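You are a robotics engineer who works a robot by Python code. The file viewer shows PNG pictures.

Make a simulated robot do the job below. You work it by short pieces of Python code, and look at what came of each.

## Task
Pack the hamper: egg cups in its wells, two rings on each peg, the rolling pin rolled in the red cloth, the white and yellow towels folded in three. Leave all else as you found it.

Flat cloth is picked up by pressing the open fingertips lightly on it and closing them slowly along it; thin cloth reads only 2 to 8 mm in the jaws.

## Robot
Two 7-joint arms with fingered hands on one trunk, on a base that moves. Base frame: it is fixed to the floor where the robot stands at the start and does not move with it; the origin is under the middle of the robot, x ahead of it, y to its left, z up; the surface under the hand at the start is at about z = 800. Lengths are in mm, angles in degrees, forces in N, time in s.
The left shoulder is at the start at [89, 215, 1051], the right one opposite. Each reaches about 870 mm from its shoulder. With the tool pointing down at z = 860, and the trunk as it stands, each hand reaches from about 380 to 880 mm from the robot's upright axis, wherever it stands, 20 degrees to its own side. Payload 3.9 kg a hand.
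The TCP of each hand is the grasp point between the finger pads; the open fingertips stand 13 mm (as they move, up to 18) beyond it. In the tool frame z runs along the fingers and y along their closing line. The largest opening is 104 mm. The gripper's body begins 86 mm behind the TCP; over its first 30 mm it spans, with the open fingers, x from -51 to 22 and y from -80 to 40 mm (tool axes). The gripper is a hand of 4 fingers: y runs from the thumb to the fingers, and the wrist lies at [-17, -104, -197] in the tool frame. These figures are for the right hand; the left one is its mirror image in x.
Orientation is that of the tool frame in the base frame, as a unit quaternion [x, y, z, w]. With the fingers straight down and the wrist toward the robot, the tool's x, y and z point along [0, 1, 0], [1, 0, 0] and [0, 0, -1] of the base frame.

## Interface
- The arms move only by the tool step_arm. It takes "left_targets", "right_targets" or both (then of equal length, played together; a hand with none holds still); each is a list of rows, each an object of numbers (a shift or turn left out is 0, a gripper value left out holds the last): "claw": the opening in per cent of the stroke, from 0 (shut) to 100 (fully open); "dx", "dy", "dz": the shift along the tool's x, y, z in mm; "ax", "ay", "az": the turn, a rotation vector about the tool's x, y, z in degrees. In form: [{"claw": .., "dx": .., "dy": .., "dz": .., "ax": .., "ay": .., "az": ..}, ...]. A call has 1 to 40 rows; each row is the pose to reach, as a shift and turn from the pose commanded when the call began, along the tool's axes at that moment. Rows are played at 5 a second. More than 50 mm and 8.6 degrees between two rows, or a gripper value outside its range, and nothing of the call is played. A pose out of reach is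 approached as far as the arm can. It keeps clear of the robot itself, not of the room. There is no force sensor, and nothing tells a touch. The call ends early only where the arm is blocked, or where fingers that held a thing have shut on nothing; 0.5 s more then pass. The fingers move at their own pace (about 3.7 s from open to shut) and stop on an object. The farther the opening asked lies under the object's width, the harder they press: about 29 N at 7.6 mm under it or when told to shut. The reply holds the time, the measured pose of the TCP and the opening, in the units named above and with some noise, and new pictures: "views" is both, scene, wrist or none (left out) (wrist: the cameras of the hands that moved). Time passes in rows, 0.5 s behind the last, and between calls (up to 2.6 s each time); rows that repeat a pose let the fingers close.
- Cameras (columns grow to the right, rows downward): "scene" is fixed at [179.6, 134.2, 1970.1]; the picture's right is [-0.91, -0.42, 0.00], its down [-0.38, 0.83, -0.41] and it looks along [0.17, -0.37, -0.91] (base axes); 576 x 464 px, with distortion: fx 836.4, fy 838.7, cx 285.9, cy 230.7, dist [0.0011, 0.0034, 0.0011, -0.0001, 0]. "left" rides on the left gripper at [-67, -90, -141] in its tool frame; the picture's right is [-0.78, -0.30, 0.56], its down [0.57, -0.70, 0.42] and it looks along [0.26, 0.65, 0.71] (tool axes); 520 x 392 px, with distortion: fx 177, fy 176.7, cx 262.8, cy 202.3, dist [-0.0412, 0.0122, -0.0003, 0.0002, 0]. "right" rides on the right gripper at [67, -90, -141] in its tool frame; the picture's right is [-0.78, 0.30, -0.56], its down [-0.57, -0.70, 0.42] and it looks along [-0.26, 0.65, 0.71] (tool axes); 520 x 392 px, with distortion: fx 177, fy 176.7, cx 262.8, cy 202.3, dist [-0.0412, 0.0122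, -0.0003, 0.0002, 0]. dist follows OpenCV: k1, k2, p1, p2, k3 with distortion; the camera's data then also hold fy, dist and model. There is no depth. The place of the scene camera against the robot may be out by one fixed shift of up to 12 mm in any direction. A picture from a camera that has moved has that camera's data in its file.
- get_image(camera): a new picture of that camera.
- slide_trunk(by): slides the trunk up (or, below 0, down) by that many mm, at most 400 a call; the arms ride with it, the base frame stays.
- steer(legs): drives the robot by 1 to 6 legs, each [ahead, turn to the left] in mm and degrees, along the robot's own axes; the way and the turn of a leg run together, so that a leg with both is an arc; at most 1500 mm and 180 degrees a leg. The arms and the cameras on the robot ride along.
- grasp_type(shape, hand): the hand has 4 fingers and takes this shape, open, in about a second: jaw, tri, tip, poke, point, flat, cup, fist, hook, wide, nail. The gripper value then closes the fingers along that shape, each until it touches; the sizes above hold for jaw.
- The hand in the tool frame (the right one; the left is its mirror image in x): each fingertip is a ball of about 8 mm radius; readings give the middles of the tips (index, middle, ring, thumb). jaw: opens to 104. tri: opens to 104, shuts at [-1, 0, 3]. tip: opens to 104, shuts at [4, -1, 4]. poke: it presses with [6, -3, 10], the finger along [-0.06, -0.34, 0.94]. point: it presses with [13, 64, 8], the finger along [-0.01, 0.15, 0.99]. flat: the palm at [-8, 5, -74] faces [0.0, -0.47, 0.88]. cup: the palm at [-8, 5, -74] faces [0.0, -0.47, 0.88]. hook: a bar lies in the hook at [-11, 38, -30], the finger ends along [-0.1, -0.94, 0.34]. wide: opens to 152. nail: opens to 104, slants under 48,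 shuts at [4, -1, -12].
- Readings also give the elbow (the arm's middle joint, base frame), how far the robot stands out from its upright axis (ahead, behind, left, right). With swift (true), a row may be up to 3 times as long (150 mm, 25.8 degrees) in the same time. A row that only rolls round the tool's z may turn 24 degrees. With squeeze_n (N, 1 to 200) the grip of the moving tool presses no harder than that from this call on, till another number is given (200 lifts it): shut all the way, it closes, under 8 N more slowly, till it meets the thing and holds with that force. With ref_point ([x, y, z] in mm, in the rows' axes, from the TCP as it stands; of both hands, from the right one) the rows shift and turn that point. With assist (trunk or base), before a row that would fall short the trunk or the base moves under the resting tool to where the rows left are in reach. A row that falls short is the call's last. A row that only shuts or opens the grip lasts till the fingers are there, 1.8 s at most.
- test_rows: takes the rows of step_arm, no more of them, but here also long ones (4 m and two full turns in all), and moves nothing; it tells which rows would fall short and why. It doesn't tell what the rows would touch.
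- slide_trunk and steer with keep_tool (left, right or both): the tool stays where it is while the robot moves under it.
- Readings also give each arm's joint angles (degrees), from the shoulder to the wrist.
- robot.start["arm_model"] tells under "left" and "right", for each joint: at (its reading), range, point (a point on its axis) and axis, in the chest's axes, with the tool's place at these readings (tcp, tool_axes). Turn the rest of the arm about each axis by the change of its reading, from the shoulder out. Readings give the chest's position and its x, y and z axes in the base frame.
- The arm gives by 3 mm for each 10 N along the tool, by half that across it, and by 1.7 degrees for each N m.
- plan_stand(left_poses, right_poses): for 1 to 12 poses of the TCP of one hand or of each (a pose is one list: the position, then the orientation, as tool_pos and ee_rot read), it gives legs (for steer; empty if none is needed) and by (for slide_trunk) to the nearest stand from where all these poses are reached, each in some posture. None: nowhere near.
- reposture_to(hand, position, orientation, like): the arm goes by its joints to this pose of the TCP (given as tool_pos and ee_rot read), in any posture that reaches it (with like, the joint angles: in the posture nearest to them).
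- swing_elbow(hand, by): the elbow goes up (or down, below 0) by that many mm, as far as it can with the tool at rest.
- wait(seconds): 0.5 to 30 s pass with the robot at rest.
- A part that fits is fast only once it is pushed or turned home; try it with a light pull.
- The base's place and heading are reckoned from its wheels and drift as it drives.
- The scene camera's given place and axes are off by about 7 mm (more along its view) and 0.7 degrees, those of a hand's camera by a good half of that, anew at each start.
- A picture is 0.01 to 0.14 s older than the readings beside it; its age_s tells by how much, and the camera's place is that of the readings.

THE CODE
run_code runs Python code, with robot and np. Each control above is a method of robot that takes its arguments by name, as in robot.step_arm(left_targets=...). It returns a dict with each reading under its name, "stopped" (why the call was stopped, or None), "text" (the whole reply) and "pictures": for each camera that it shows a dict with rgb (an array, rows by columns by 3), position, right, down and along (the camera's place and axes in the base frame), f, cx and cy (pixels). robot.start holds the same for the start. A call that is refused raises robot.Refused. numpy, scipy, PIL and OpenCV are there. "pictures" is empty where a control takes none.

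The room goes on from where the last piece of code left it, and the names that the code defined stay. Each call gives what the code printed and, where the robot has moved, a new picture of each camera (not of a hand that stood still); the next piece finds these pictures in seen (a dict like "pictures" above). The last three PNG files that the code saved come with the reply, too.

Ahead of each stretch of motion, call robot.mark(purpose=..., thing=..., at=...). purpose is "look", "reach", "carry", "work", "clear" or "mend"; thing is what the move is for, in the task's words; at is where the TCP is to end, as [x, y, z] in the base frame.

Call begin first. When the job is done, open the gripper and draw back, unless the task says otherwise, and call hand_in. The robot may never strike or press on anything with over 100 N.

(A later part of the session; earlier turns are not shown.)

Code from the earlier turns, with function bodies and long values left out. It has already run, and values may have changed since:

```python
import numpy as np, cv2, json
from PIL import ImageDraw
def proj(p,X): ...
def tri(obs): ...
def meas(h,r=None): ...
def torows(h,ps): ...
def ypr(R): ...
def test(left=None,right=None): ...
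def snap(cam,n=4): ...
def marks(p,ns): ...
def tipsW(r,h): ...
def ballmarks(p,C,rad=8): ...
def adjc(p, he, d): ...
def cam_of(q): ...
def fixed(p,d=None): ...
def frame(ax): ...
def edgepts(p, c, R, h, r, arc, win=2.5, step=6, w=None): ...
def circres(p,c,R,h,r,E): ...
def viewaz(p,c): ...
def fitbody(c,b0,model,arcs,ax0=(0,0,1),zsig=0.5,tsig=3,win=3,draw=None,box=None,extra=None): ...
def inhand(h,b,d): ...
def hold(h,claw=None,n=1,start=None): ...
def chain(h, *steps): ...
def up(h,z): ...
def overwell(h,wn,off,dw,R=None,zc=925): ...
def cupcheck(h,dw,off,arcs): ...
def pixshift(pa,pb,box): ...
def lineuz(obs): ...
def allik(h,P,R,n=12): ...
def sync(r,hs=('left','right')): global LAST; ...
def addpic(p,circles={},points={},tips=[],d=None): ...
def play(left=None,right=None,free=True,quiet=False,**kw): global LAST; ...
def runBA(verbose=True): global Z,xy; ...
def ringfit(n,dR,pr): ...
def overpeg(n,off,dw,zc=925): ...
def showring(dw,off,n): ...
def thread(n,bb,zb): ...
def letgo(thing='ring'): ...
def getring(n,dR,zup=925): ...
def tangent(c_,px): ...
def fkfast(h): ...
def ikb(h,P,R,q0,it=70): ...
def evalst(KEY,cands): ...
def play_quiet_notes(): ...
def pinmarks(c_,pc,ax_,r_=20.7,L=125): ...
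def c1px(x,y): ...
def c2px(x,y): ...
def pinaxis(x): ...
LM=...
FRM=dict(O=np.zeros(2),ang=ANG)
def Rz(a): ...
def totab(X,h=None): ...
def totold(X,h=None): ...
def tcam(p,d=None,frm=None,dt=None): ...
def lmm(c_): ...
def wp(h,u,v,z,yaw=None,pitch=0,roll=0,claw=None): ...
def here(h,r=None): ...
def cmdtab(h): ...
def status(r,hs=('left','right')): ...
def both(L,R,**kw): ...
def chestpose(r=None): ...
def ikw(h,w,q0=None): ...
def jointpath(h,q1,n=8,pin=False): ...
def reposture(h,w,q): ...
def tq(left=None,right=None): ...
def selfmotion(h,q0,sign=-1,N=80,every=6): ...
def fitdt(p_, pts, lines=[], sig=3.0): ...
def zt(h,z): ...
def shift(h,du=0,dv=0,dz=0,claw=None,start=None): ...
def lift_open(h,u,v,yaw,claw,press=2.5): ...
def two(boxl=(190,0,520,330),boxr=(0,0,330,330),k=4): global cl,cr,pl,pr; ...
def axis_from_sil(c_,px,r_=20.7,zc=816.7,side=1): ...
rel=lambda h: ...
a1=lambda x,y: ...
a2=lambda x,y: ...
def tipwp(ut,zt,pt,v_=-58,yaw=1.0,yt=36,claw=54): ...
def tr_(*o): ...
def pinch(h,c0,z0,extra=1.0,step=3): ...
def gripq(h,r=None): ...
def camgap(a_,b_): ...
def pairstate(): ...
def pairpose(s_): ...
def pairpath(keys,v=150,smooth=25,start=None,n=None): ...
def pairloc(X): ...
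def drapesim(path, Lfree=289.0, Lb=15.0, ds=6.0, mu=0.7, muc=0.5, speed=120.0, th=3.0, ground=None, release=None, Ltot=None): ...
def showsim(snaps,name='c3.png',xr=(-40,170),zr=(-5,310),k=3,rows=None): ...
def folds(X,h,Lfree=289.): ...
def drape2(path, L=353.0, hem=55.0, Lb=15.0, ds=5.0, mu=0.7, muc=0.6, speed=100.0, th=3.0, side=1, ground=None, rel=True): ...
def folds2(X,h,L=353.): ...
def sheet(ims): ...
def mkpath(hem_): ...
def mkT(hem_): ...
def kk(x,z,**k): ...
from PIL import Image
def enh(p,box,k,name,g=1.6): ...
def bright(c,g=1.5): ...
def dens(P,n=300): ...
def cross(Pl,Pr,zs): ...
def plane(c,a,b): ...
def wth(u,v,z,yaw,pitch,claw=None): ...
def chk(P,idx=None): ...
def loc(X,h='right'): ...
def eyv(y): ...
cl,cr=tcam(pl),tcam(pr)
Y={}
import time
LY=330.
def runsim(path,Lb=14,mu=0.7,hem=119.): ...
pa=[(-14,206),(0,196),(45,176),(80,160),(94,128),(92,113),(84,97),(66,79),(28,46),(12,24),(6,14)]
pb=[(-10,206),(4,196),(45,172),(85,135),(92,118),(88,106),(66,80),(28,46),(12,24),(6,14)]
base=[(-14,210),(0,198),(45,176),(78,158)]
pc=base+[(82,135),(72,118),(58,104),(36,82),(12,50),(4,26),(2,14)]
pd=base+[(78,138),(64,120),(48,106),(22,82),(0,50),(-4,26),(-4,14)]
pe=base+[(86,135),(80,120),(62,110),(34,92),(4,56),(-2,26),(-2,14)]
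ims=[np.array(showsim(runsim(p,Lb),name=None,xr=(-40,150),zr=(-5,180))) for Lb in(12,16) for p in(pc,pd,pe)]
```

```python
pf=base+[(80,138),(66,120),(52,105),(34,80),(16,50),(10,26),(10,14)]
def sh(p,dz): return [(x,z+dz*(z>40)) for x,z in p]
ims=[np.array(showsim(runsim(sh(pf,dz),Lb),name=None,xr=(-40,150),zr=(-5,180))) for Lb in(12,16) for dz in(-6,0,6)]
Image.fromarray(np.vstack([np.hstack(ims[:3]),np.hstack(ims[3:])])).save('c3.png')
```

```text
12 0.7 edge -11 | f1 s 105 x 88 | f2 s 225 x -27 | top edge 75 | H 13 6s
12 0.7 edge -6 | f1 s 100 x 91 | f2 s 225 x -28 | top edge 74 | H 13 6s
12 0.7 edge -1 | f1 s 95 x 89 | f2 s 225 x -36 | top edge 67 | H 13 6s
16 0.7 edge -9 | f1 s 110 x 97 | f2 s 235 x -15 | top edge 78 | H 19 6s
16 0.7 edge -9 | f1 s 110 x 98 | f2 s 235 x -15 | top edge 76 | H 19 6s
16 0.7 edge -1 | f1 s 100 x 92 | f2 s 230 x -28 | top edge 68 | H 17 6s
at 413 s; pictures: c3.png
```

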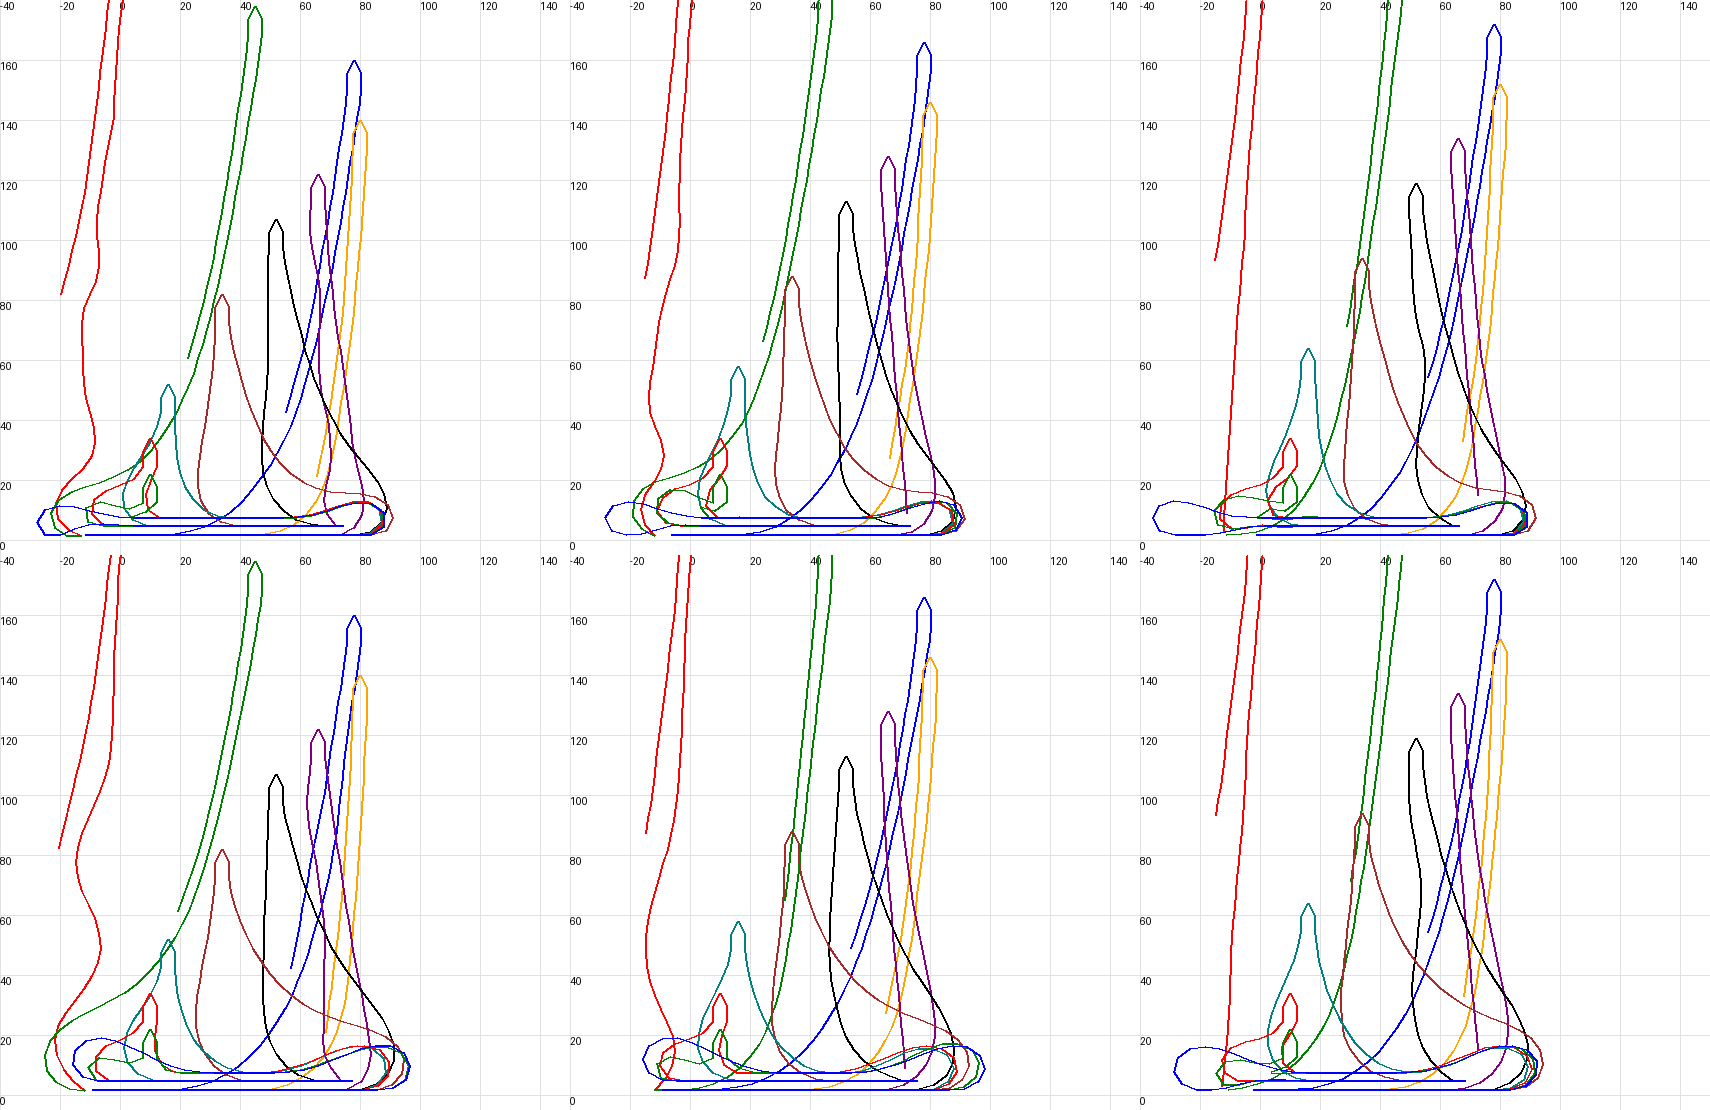

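```python
robot.mark(purpose='carry',thing='yellow towel to the hamper',at=totold([765,45,1078],'left').tolist())
r=robot.steer(legs=[[0,-38]]);sync(r);print(r['robot x, y, heading']);gripq('left');gripq('right');print(pairstate())
```

```text
left t 415.3 uvz [ 771.3   65.4 1077.3] ypr [-14.7   0.2  -0.2] err [0. 0. 0.] rot 0.0 open 4.3 q [84, 47, -58, 102, 63, -87, 63] elbow [543, 417, 1159]
right t 415.3 uvz [ 758.  -109.4 1081.5] ypr [7.6 0.1 0.1] err [0. 0. 0.] rot 0.0 open 4.7 q [84, 68, -61, 104, 79, -72, 41] elbow [371, -322, 1188]
[187.1, 61.7, -33.2]
left tips [[-8.1, 10.7, 4.2], [10.9, 9.9, 2.9], [30.8, 5.0, -0.4], [-0.1, -0.7, -0.7]] thumb gaps [14.8 15.7]
right tips [[8.2, 9.6, 3.6], [-10.8, 9.3, 3.0], [-30.0, 5.4, 1.2], [-0.2, -3.2, 0.2]] thumb gaps [15.7 16.6]
{'u': np.float64(764.651069221004), 'v': np.float64(-22.00247866752398), 'z': np.float64(1079.3999999999996), 'psi': np.float64(-4.336954253093866), 'd': np.float64(175.31837006563185), 'dz': np.float64(-4.2000000000000455), 'tl': np.float64(-10.397971697805241), 'tr': np.float64(11.949154877913926), 'pl': np.float64(0.15832238947896718), 'pr': np.float64(0.06811828645656504), 'cl': np.float64(0.0), 'cr': np.float64(0.0)}
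at 415 s; pictures: scene, right, left
```

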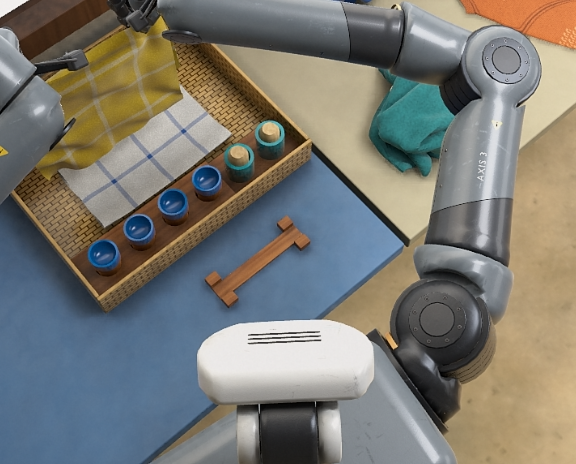

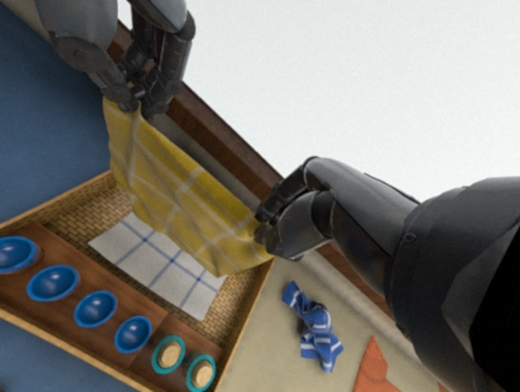

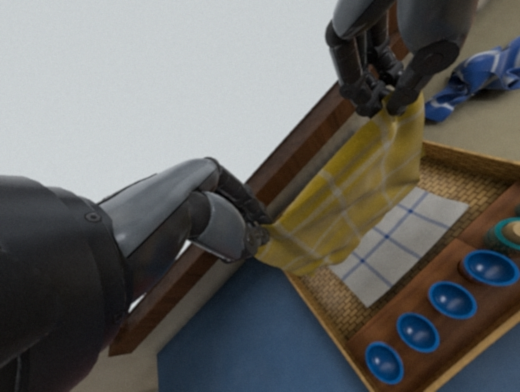

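```python
pl=snap('left',4);pr=snap('right',4);pl['frm']=dict(FRM);pr['frm']=dict(FRM);cl,cr=tcam(pl),tcam(pr);VW27=(pl,pr)
for p,c,nm in((pl,cl,'c1.png'),(pr,cr,'c2.png')):
    I=Image.fromarray(p['rgb']).resize((1300,980),Image.LANCZOS);d=ImageDraw.Draw(I)
    for k in('FLt','FRt','BLt','BRt','k1','k2','k3','p1','p2'):
        x,y=(proj(c,LM[k][None])[0]+0.5)*2.5;d.ellipse([x-3,y-3,x+3,y+3],outline=(255,0,0))
    I.save(nm)
```

```text
at 417 s; pictures: c1.png, c2.png
```

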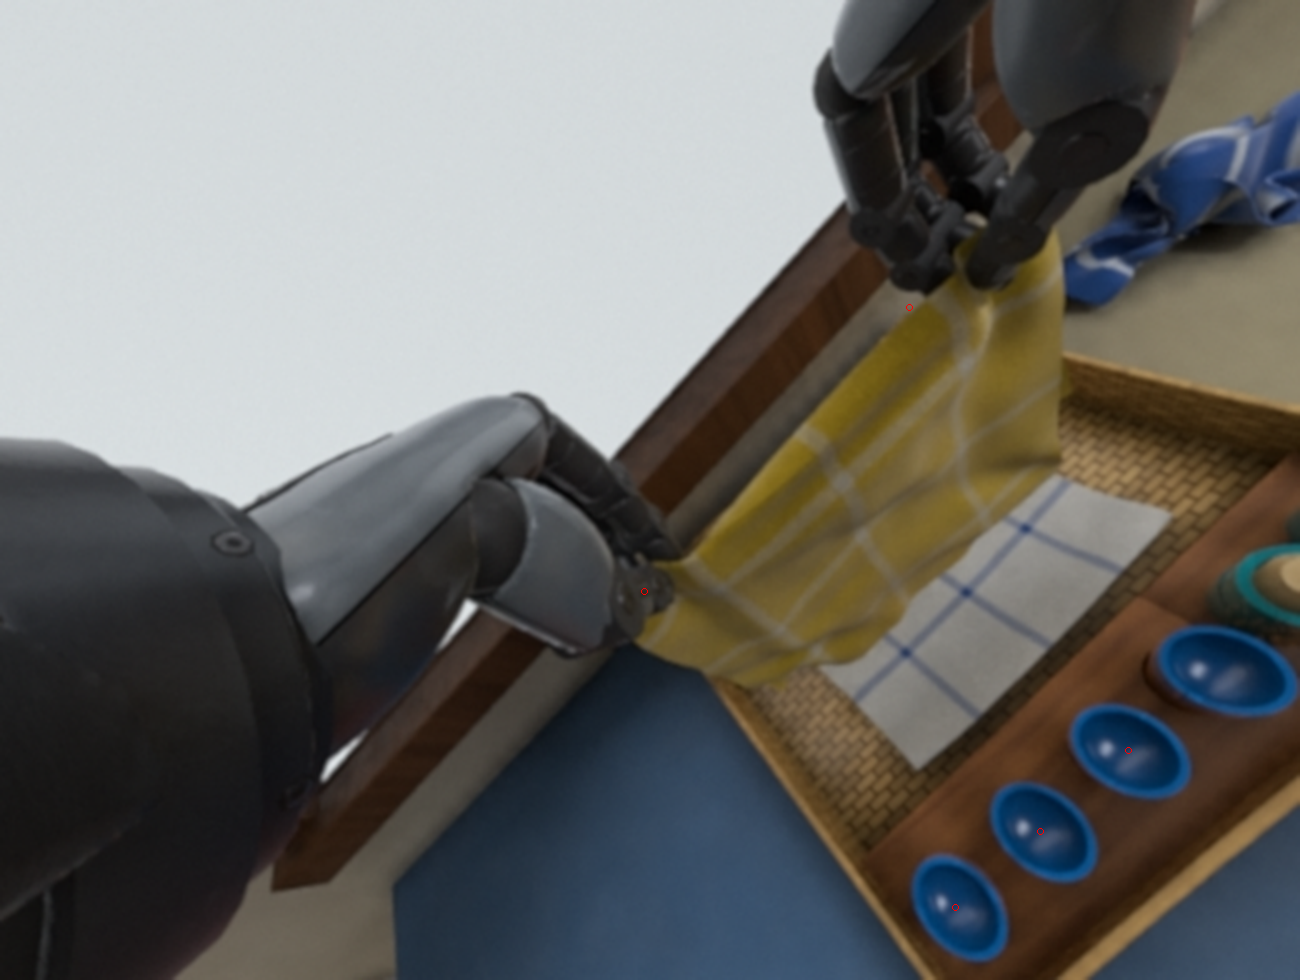

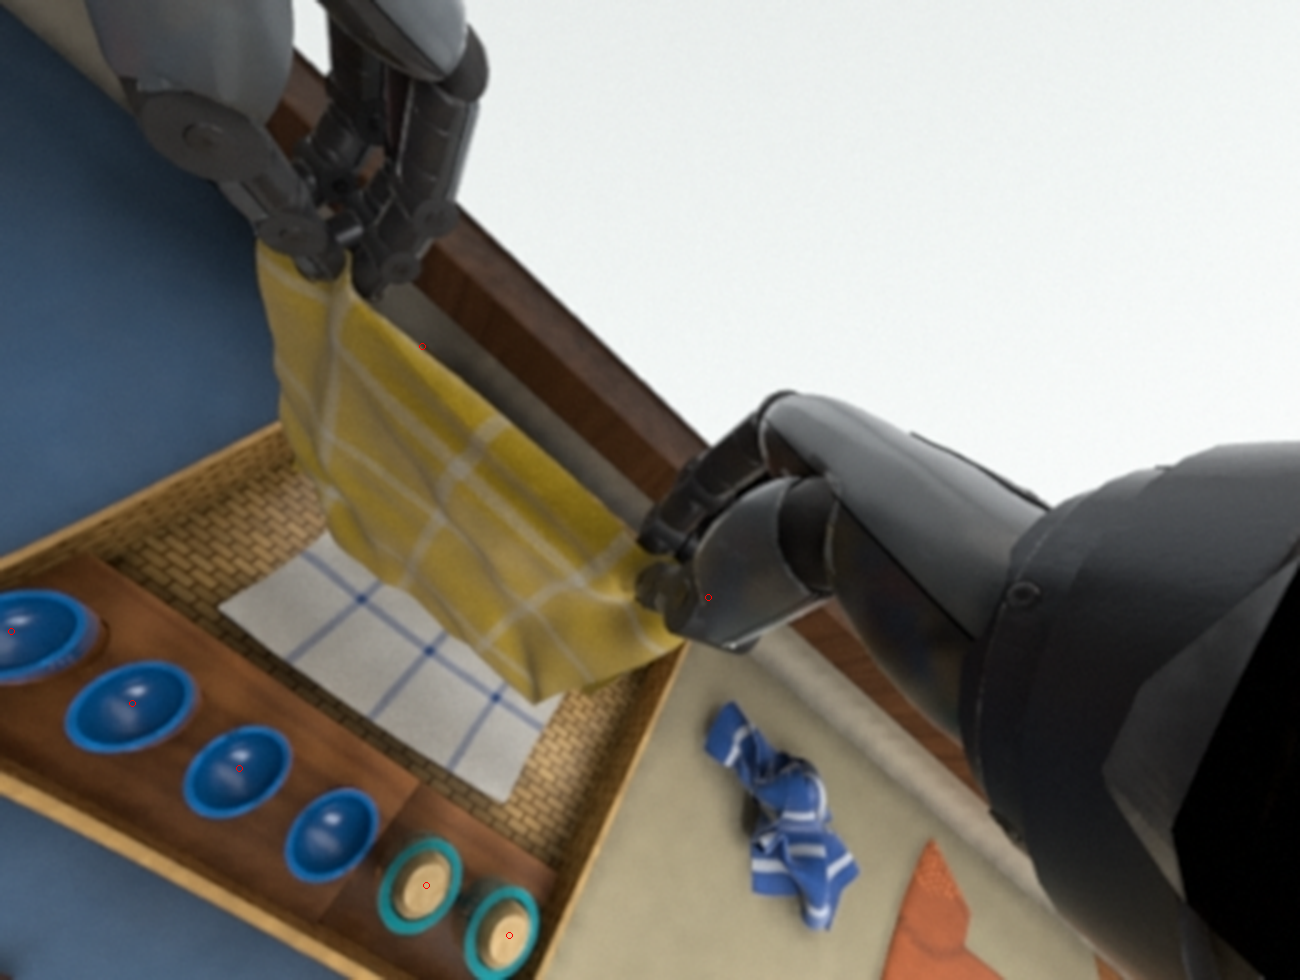

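```python
sc=snap('scene',3);cs3=tcam(sc)
for nm,a,b,c in [('XL',(362,260.5),(144.5,239.5),(114.5,181.5)),('XM',(386,236.5),(171.5,260),(150,156.5)),('XR',(410,211),(198.5,278.5),(184,131)),('NL',(367,307),(87.5,243),(104,226.5)),('NR',(468,205.5),(201,320),(231,135))]:
    print(nm,end=' ');tr_((cl,a),(cr,b));print('   ',end='');tr_((cl,a),(cr,b),(cs3,c))
enh(sc,(0,0,260,260),4,'s.png',1.1)
```

```text
XL [752.9   5.7 792.7] [0.3 0.3]
   [751.9   5.3 798.1] [0.7 0.5 0.3]
XM [753.5 -64.2 789.3] [0.2 0.2]
   [752.  -63.6 797.2] [1.1 0.5 0.6]
XR [ 756.5 -136.9  784.6] [0.6 0.6]
   [ 754.5 -134.2  795.4] [1.5 0.9 0.8]
NL [690.7  63.6 810.8] [0.2 0.2]
   [690.9  63.7 813.3] [0.7 0.8 1.3]
NR [ 694.6 -187.6  801. ] [0.5 0.5]
   [ 694.2 -184.8  806.7] [0.5 1.1 0.9]
at 417 s; pictures: s.png
```

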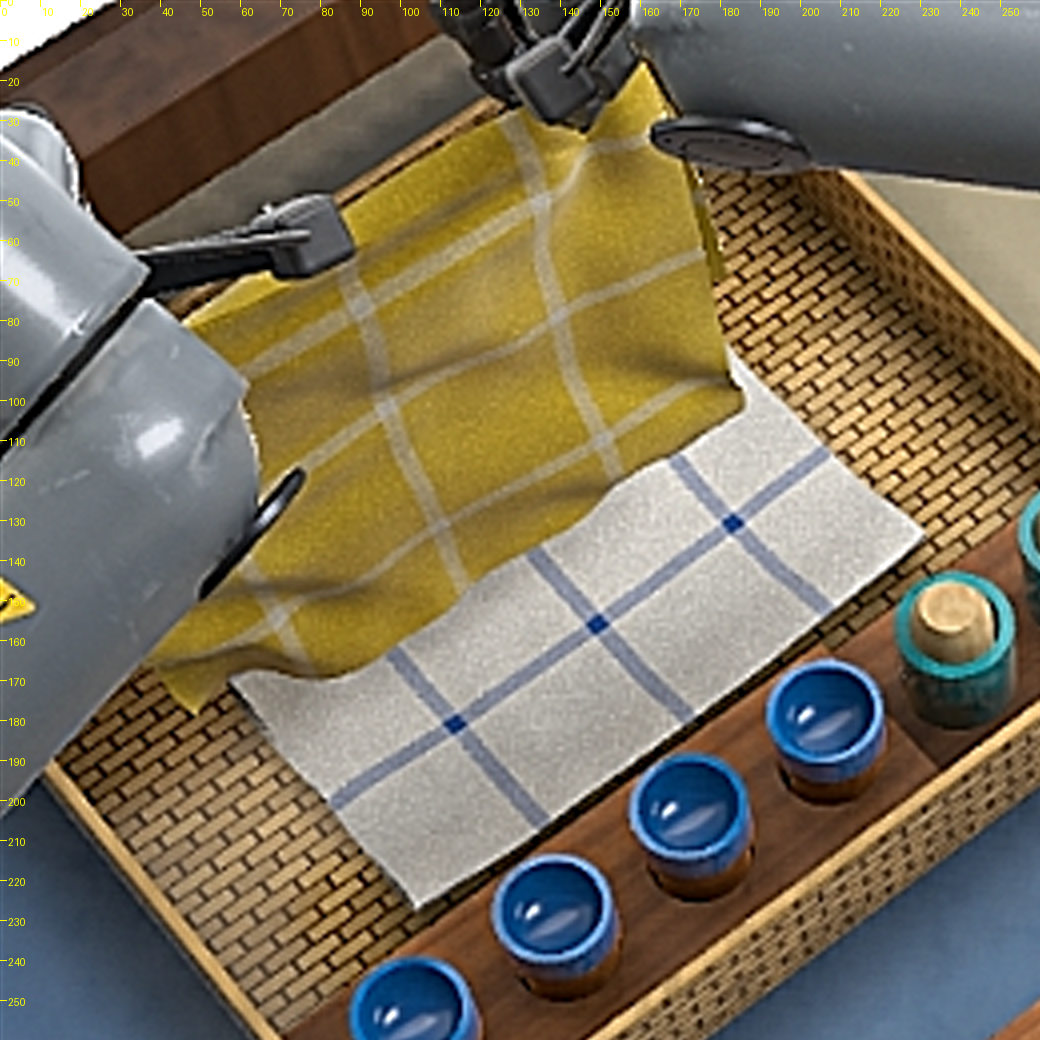

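```python
B_=797.;Z0_=817.
gx=[-60,-30,-26,-17,0,20,60,78,94,103,107,140];gz=[-9,-9,4,8,1,-4,-4,1,8,4,-9,-9]
G=lambda x:np.interp(x,gx,gz)
def runsim2(path,Lb=14,mu=0.6,hem=119.,L=324.):
    S,h=drape2([(x,z,0) for x,z in path],L=L,hem=hem,Lb=Lb,side=-1,mu=mu,speed=90,ground=G);print(Lb,mu,folds2(S[-1],h,L));return S
pg=[(-42,214),(-22,200),(15,190),(50,174),(78,156),(80,138),(66,120),(52,105),(34,80),(16,50),(10,26),(10,14)]
ph=[(-42,214),(-22,200),(10,190),(42,172),(70,150),(74,134),(62,118),(48,103),(30,78),(12,48),(6,26),(6,14)]
ims=[np.array(showsim(runsim2(p,Lb,mu),name=None,xr=(-50,140),zr=(-12,180))) for p in(pg,ph) for Lb,mu in((12,0.6),(16,0.6),(14,0.35))]
Image.fromarray(np.vstack([np.hstack(ims[:3]),np.hstack(ims[3:])])).save('c3.png')
```

```text
12 0.6 edge 5 | f1 s 85 x 84 | f2 s 214 x -37 | top edge 68 | H 14
16 0.6 edge 3 | f1 s 95 x 89 | f2 s 224 x -24 | top edge 71 | H 23
14 0.35 edge 9 | f1 s 80 x 85 | f2 s 214 x -36 | top edge 68 | H 16
12 0.6 edge -13 | f1 s 95 x 77 | f2 s 219 x -35 | top edge 64 | H 14
16 0.6 edge -14 | f1 s 105 x 84 | f2 s 209 x -3 | top edge 48 | H 20
14 0.35 edge -8 | f1 s 90 x 78 | f2 s 219 x -37 | top edge 63 | H 17
at 417 s; pictures: c3.png
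```

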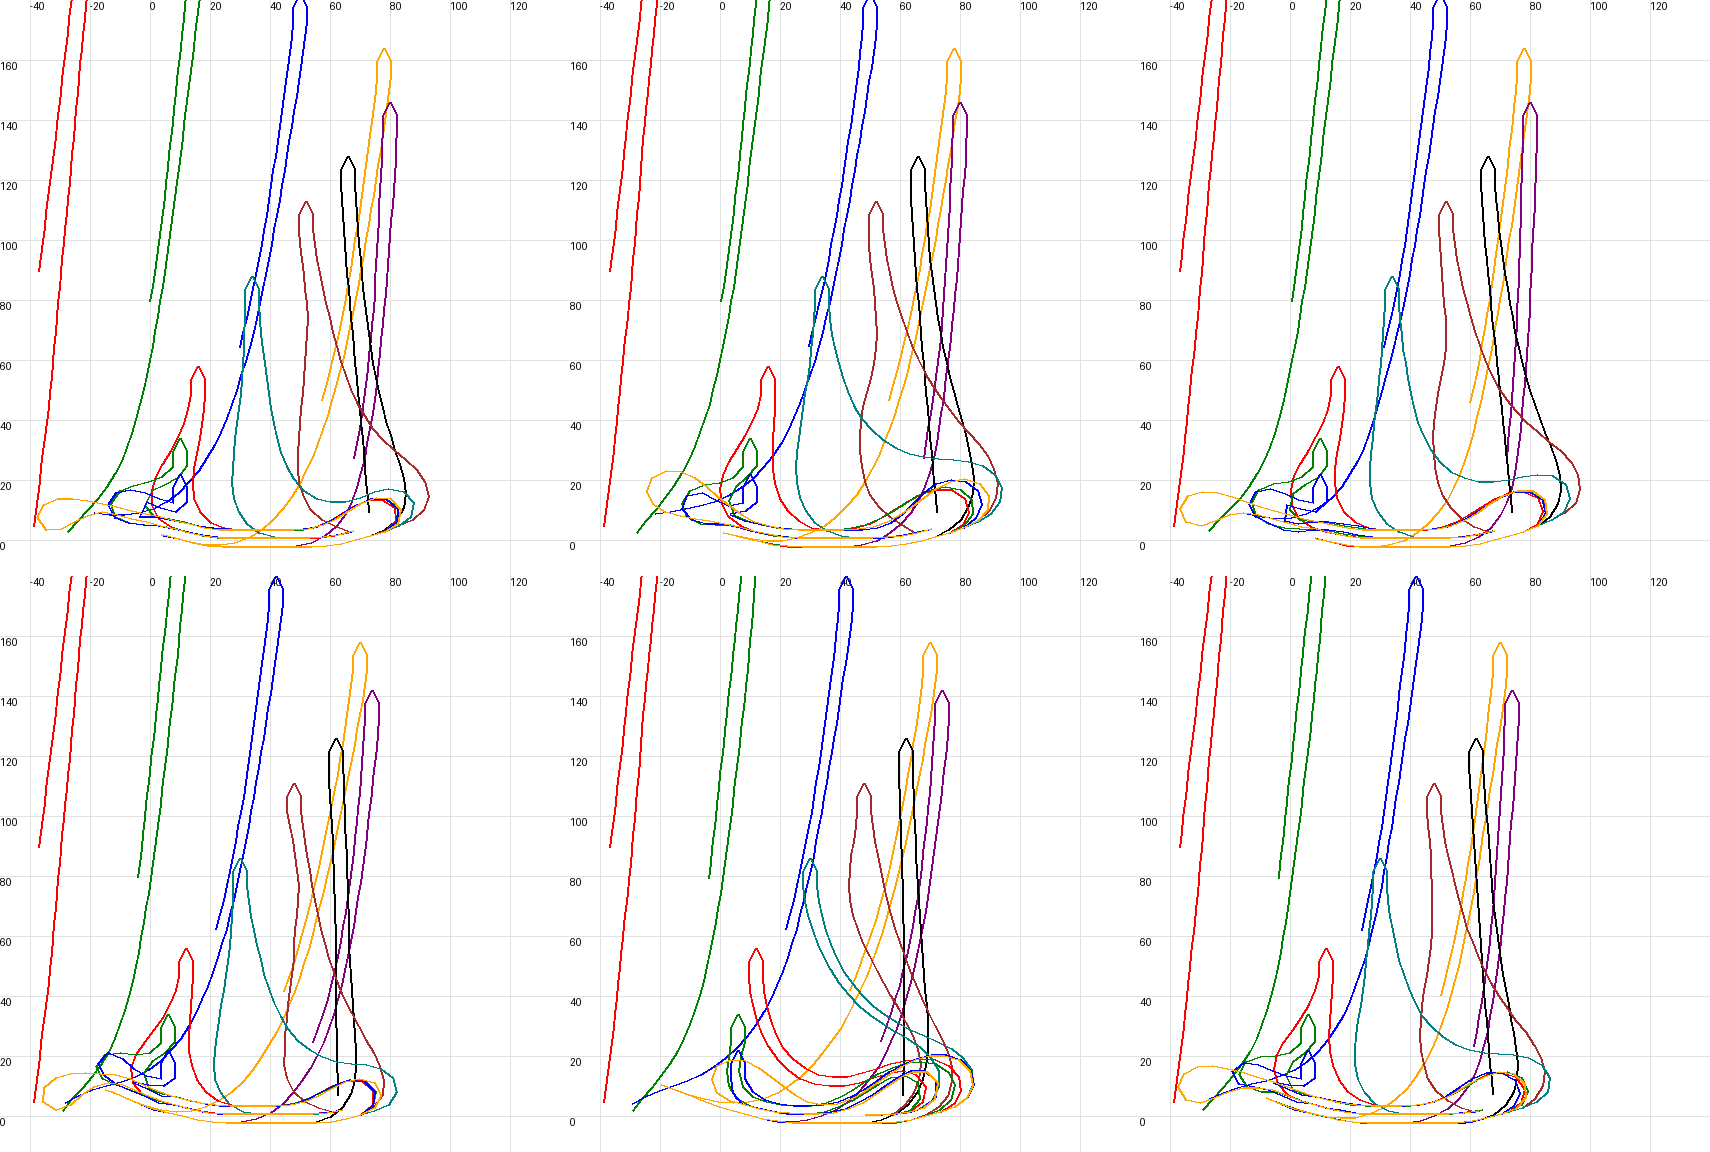

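```python
b2=[(-42,214),(-22,200),(15,188),(50,170),(78,152)]
pi_=b2+[(81,136),(68,119),(56,105),(48,84),(36,58),(22,30),(16,14)]
pj=b2+[(84,136),(72,119),(58,106),(54,84),(44,56),(28,30),(18,14)]
ims=[np.array(showsim(runsim2(p,Lb,mu),name=None,xr=(-50,140),zr=(-12,180))) for p in(pi_,pj) for Lb,mu in((12,0.6),(16,0.6),(14,0.35))]
Image.fromarray(np.vstack([np.hstack(ims[:3]),np.hstack(ims[3:])])).save('c3.png')
```

```text
12 0.6 edge -0 | f1 s 95 x 87 | f2 s 219 x -29 | top edge 70 | H 19
16 0.6 edge -1 | f1 s 100 x 92 | f2 s 229 x -19 | top edge 72 | H 22
14 0.35 edge 5 | f1 s 90 x 90 | f2 s 224 x -24 | top edge 72 | H 23
12 0.6 edge -0 | f1 s 95 x 91 | f2 s 209 x -6 | top edge 63 | H 20
16 0.6 edge -1 | f1 s 105 x 95 | f2 s 229 x -15 | top edge 73 | H 23
14 0.35 edge 5 | f1 s 95 x 95 | f2 s 229 x -19 | top edge 73 | H 21
at 417 s; pictures: c3.png
```

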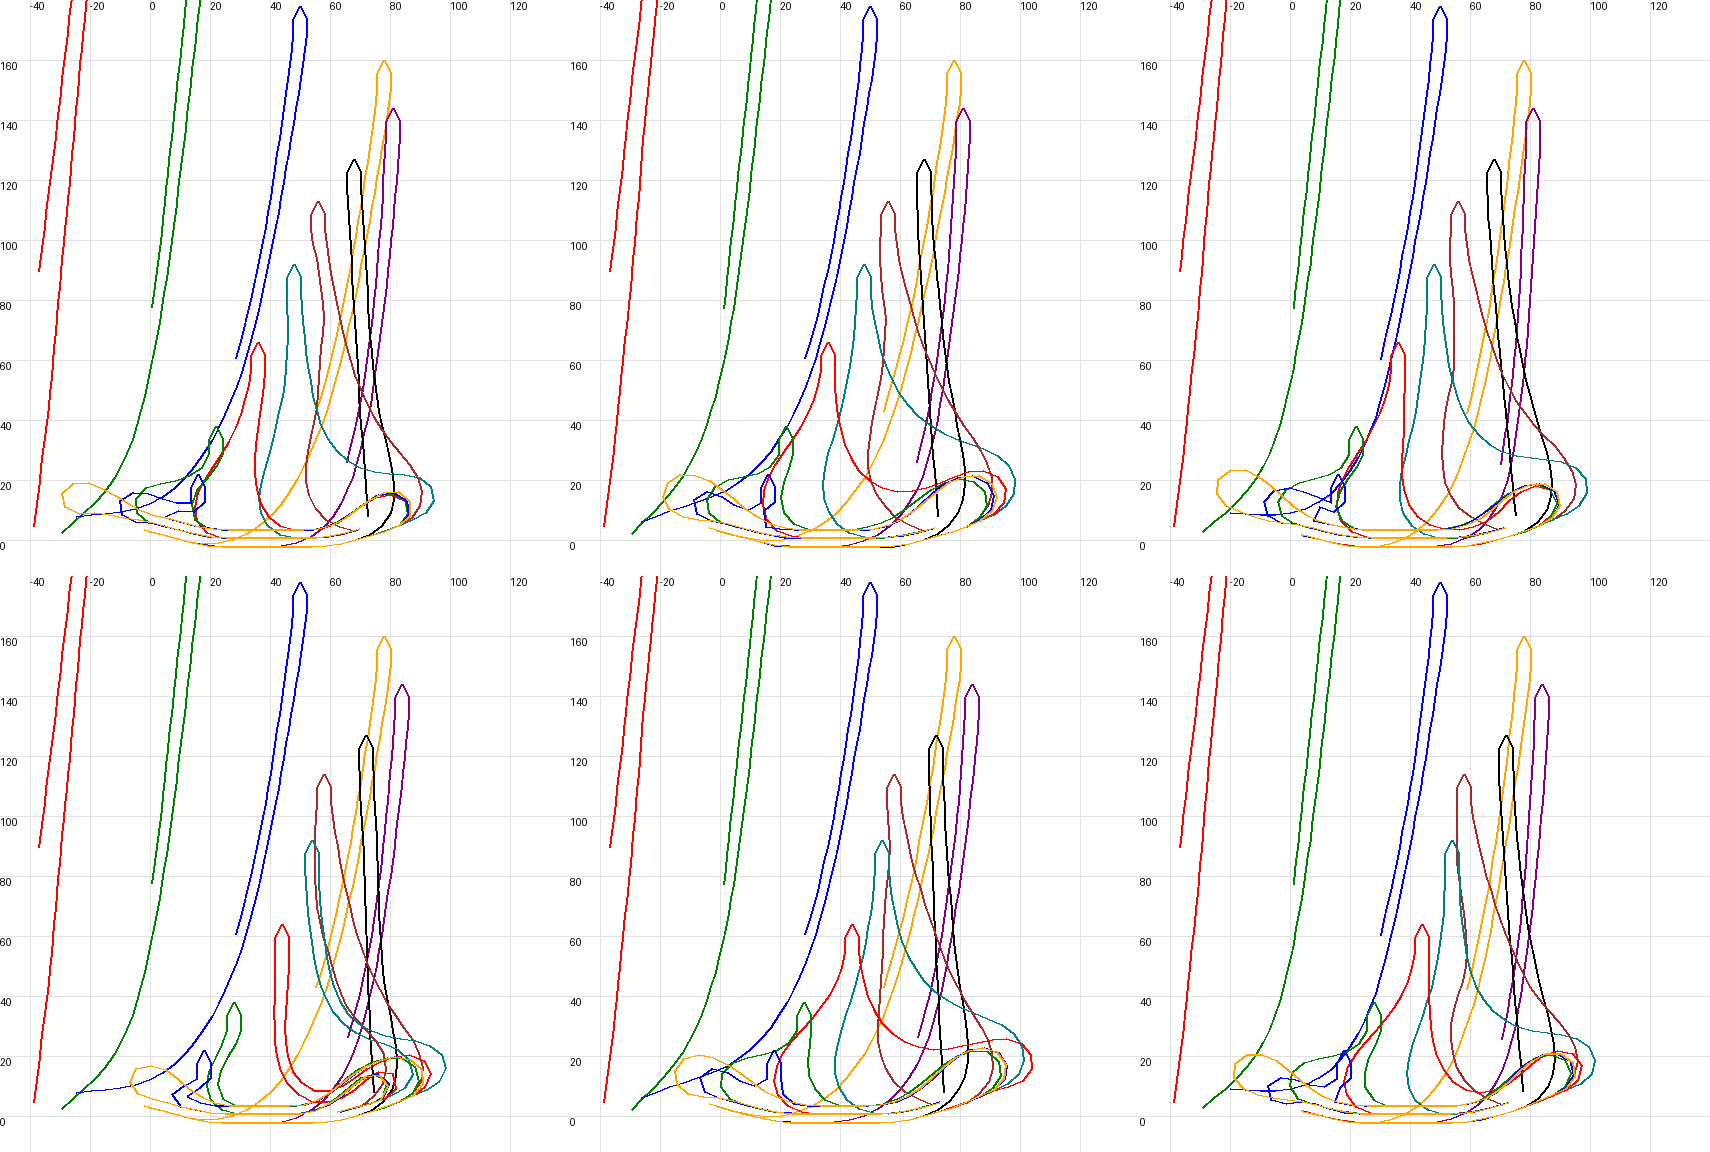

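```python
P=pairpath([dict(u=818,v=-50,z=1056,psi=0,d=172,dz=-9,tl=-11,tr=11,p=0),kk(-42,216,v=-57,psi=0.8)],v=100,smooth=25)
chk(P,[len(P['left'])-1]);t=tq(**P);print(len(P['left']),t)
if 'every row' in t:
    robot.mark(purpose='carry',thing='yellow towel into the hamper',at=P['left'][-1][0].tolist())
    try: r=play(**P,free=False)
    except Exception as e: print('EXC',e)
```

```text
7 [ 838.   29. 1028.] [ 91.  38. -72.  82.  64. -76.  65.] 38.0 | [ 840. -143. 1037.] [ 78.  54. -55.  79.  75. -69.  22.] 46.0 gap 79.0
8 every row is in reach
left t 418.7 uvz [ 837.8   28.1 1028.4] ypr [-10.    0.2   0.1] err [-0.  -0.9 -0.1] rot 0.3 open 4.3 q [86, 34, -64, 81, 57, -81, 62] elbow [555, 356, 1142]
right t 418.7 uvz [ 840.  -143.5 1037.1] ypr [11.5 -0.1  0.1] err [-0.2 -0.5 -0.4] rot 0.4 open 4.7 q [83, 56, -63, 80, 80, -65, 23] elbow [417, -286, 1162]
at 419 s; pictures: scene, right, left
```

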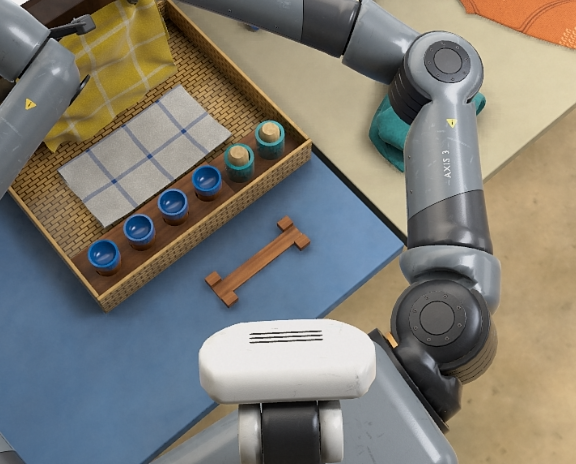

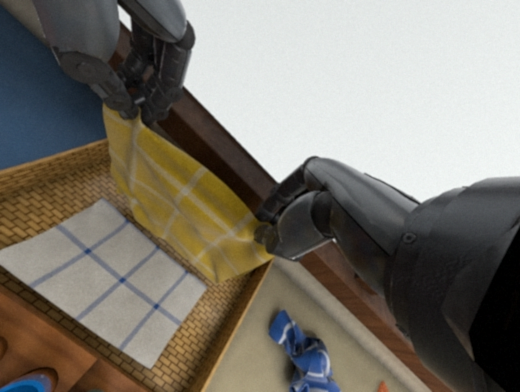

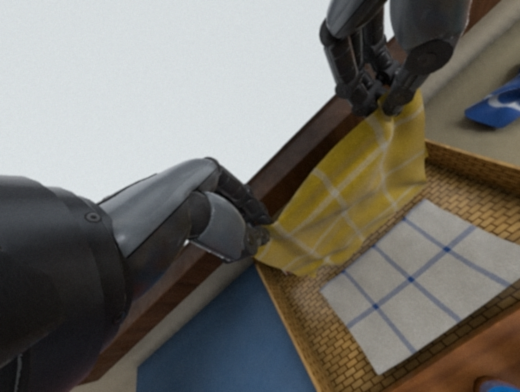

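```python
pl=snap('left',3);pr=snap('right',3);pl['frm']=dict(FRM);pr['frm']=dict(FRM);cl,cr=tcam(pl),tcam(pr);VW28=(pl,pr)
enh(pl,(240,80,480,330),4,'c1.png',1.5);enh(pr,(50,80,290,330),4,'c2.png',1.4);sc=snap('scene',3);enh(sc,(0,0,260,260),4,'s.png',1.1)
```

```text
at 420 s; pictures: c1.png, c2.png, s.png
```

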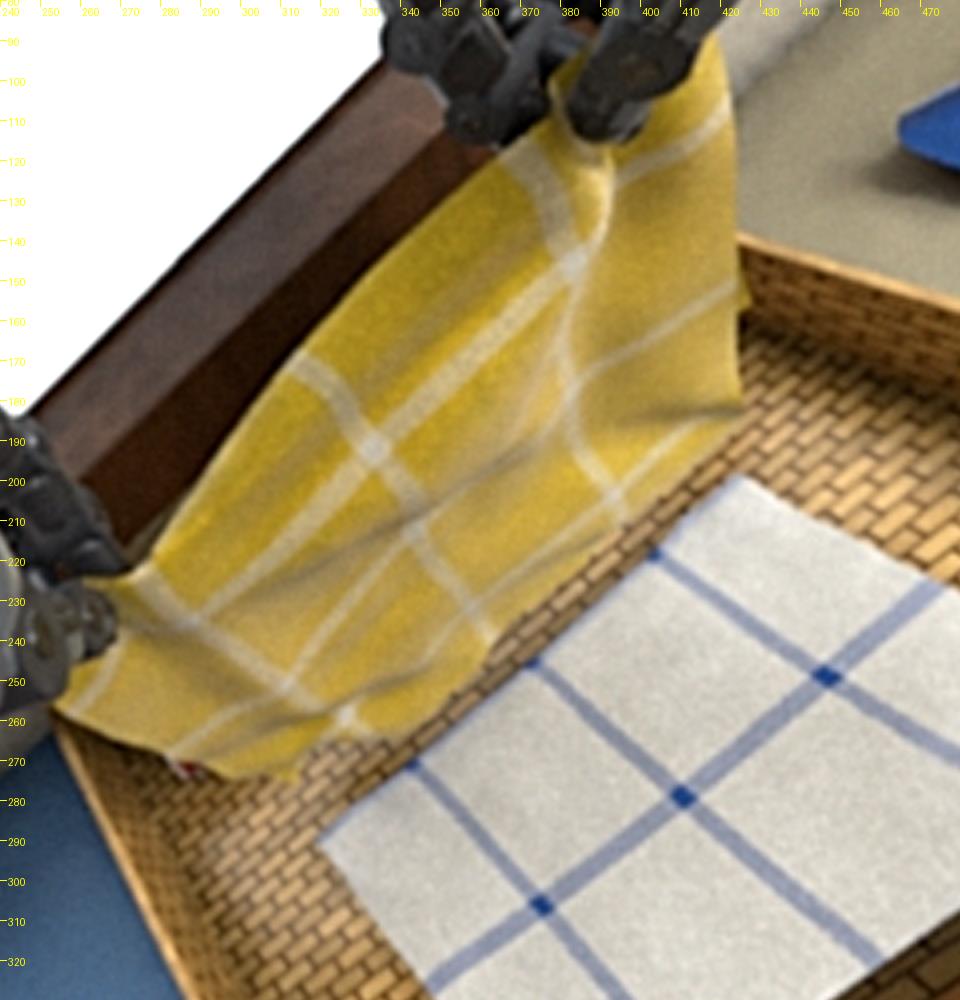

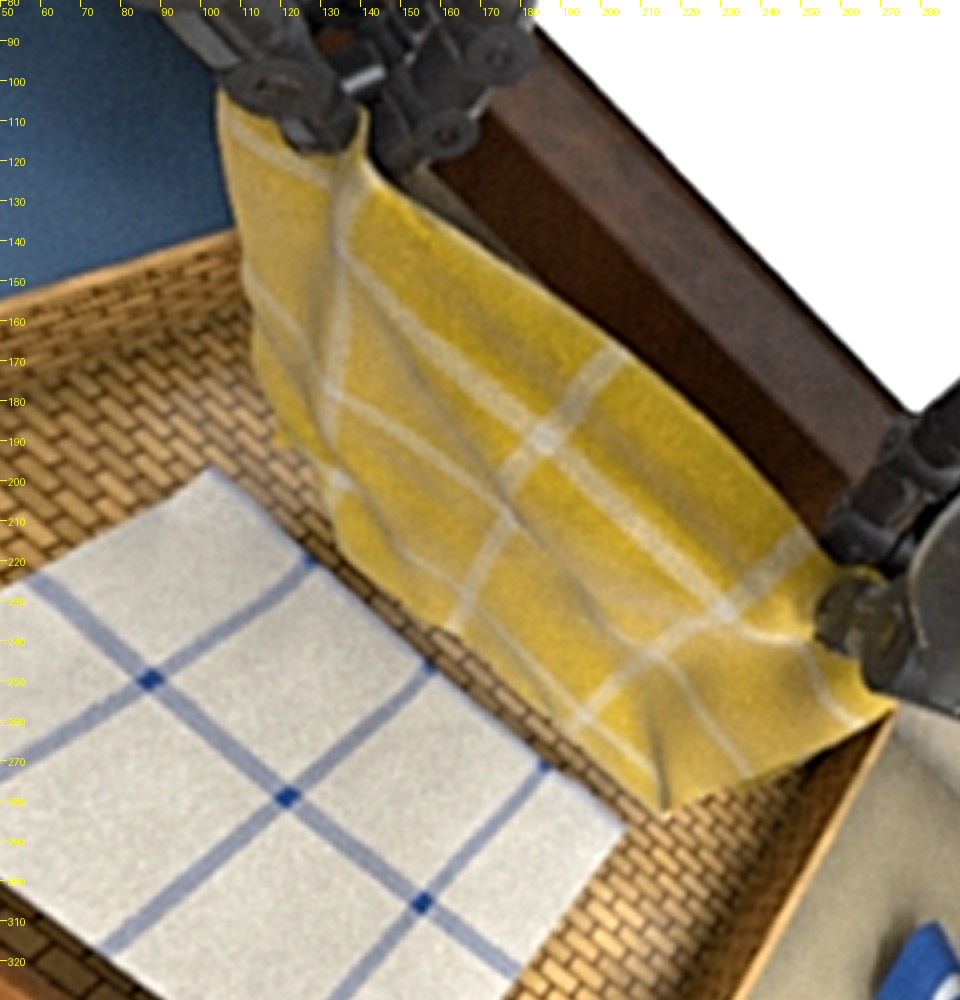

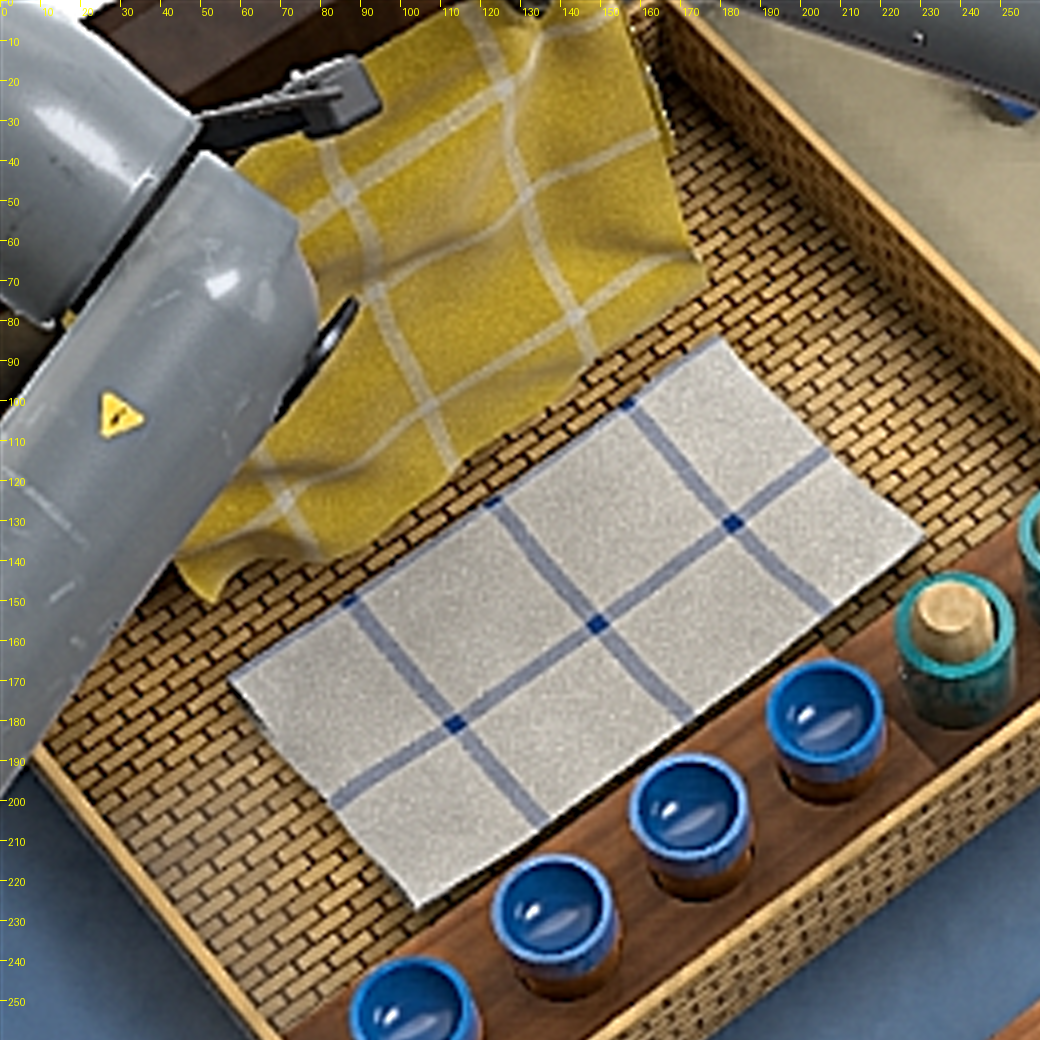

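```python
for nm,a,b in [('wXL',(375.5,306),(88,249.5)),('wXM',(410.5,279),(122,279)),('wXR',(446.5,249),(155.5,305.5)),('wFL',(342.5,271),(127,220)),('wFM',(373.5,245.5),(157.5,246)),('wFR',(404,218.5),(186,271.5)),('wcL',(319.5,291),(103,196.5)),('wcR',(425,198.5),(206.5,286.5)),('L1',(326.5,259),(134.5,200)),('M1',(358,232),(166,228)),('R1',(393,203.5),(195.5,258.5)),('Mh',(363.5,239.5),(162.5,237)),('Rc',(425.5,184),(216,283)),('Lc',(313.5,275.5),(118.5,191)),('L3',(288.5,235),(136,143)),('M3',(333.5,192),(186,189)),('R3',(383,145),(231.5,232))]:
    print(nm,end=' ');tr_((cl,a),(cr,b))
```

```text
wXL [751.2   6.3 796. ] [0.6 0.6]
wXM [751.  -63.4 789.9] [0.1 0.1]
wXR [ 752.8 -134.7  787.1] [0.3 0.3]
wFL [819.1   9.  803.4] [0.1 0.1]
wFM [819.  -62.4 806.5] [0.9 0.9]
wFR [ 821.4 -133.7  798.9] [0. 0.]
wcL [818.7  65.8 806.3] [1.7 1.7]
wcR [ 825.9 -184.9  793.5] [0.6 0.6]
L1 [833.9  10.9 865.2] [0.2 0.2]
M1 [834.4 -55.3 865.6] [0.8 0.8]
R1 [ 833.8 -125.7  857. ] [0.4 0.4]
Mh [833.4 -57.2 818.9] [0.5 0.5]
Rc [ 829.5 -184.5  841.5] [0.5 0.5]
Lc [839.3  53.6 824.7] [0.1 0.1]
L3 [ 832.5   11.  1004.2] [0.4 0.4]
M3 [838.5 -54.8 997. ] [0.4 0.4]
R3 [ 841.1 -125.2  994. ] [0.2 0.2]
at 420 s; pictures: none, as the robot has not moved
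```

```python
B_=797.;Z0_=810.
keys=[kk(x,z) for x,z in [(-22,200),(15,188),(50,170),(78,152),(82,136),(70,119),(57,105),(51,84)]]+[kk(40,58,dz=-7)]
P=pairpath(keys,v=85,smooth=8);chk(P);t=tq(**P);print(len(P['left']),t)
if 'every row' in t:
    robot.mark(purpose='work',thing='yellow towel, fold in three onto the white one',at=P['left'][-1][0].tolist())
    try: r=play(**P,free=False)
    except Exception as e: print('EXC',e)
    pl=snap('left',4);pr=snap('right',4);pl['frm']=dict(FRM);pr['frm']=dict(FRM);cl,cr=tcam(pl),tcam(pr);VW29=(pl,pr)
    enh(pl,(230,70,510,350),3.5 and 4,'c1.png',1.2);enh(pr,(10,70,290,350),4,'c2.png',1.2);sc=snap('scene',3);enh(sc,(0,0,260,260),4,'s.png',1.1)
```

```text
0 [ 834.   29. 1024.] [ 91.  38. -72.  83.  63. -76.  65.] 38.0 | [ 836. -143. 1033.] [ 77.  55. -56.  81.  75. -69.  23.] 46.0 gap 79.0
4 [783.  29. 994.] [ 88.  43. -74.  98.  60. -77.  75.] 38.0 | [ 785. -143. 1003.] [ 71.  65. -56.  98.  74. -66.  30.] 49.0 gap 79.0
8 [725.  29. 962.] [ 85.  46. -76. 111.  56. -80.  85.] 35.0 | [ 727. -143.  971.] [ 62.  74. -54. 114.  70. -62.  37.] 46.0 gap 79.0
12 [739.  29. 909.] [ 77.  42. -75. 107.  47. -79.  83.] 36.0 | [ 741. -143.  918.] [ 57.  69. -55. 110.  63. -59.  37.] 51.0 gap 79.0
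16 [756.  29. 864.] [ 70.  38. -74. 101.  40. -76.  80.] 38.0 | [ 758. -143.  872.] [ 53.  63. -55. 104.  58. -57.  35.] 58.0 gap 78.0
17 every row is in reach
left t 423.8 uvz [755.7  28.4 863.8] ypr [-10.    0.    0.3] err [-0.1 -0.6 -0.7] rot 0.3 open 4.3 q [70, 38, -74, 101, 40, -77, 80] elbow [542, 398, 1064]
right t 423.8 uvz [ 758.5 -143.4  871.2] ypr [12.1 -0.2  0.1] err [ 0.3 -0.4 -0.3] rot 0.4 open 4.7 q [63, 68, -69, 105, 62, -49, 39] elbow [352, -341, 1108]
at 424 s; pictures: scene, right, left, c1.png, c2.png, s.png
```

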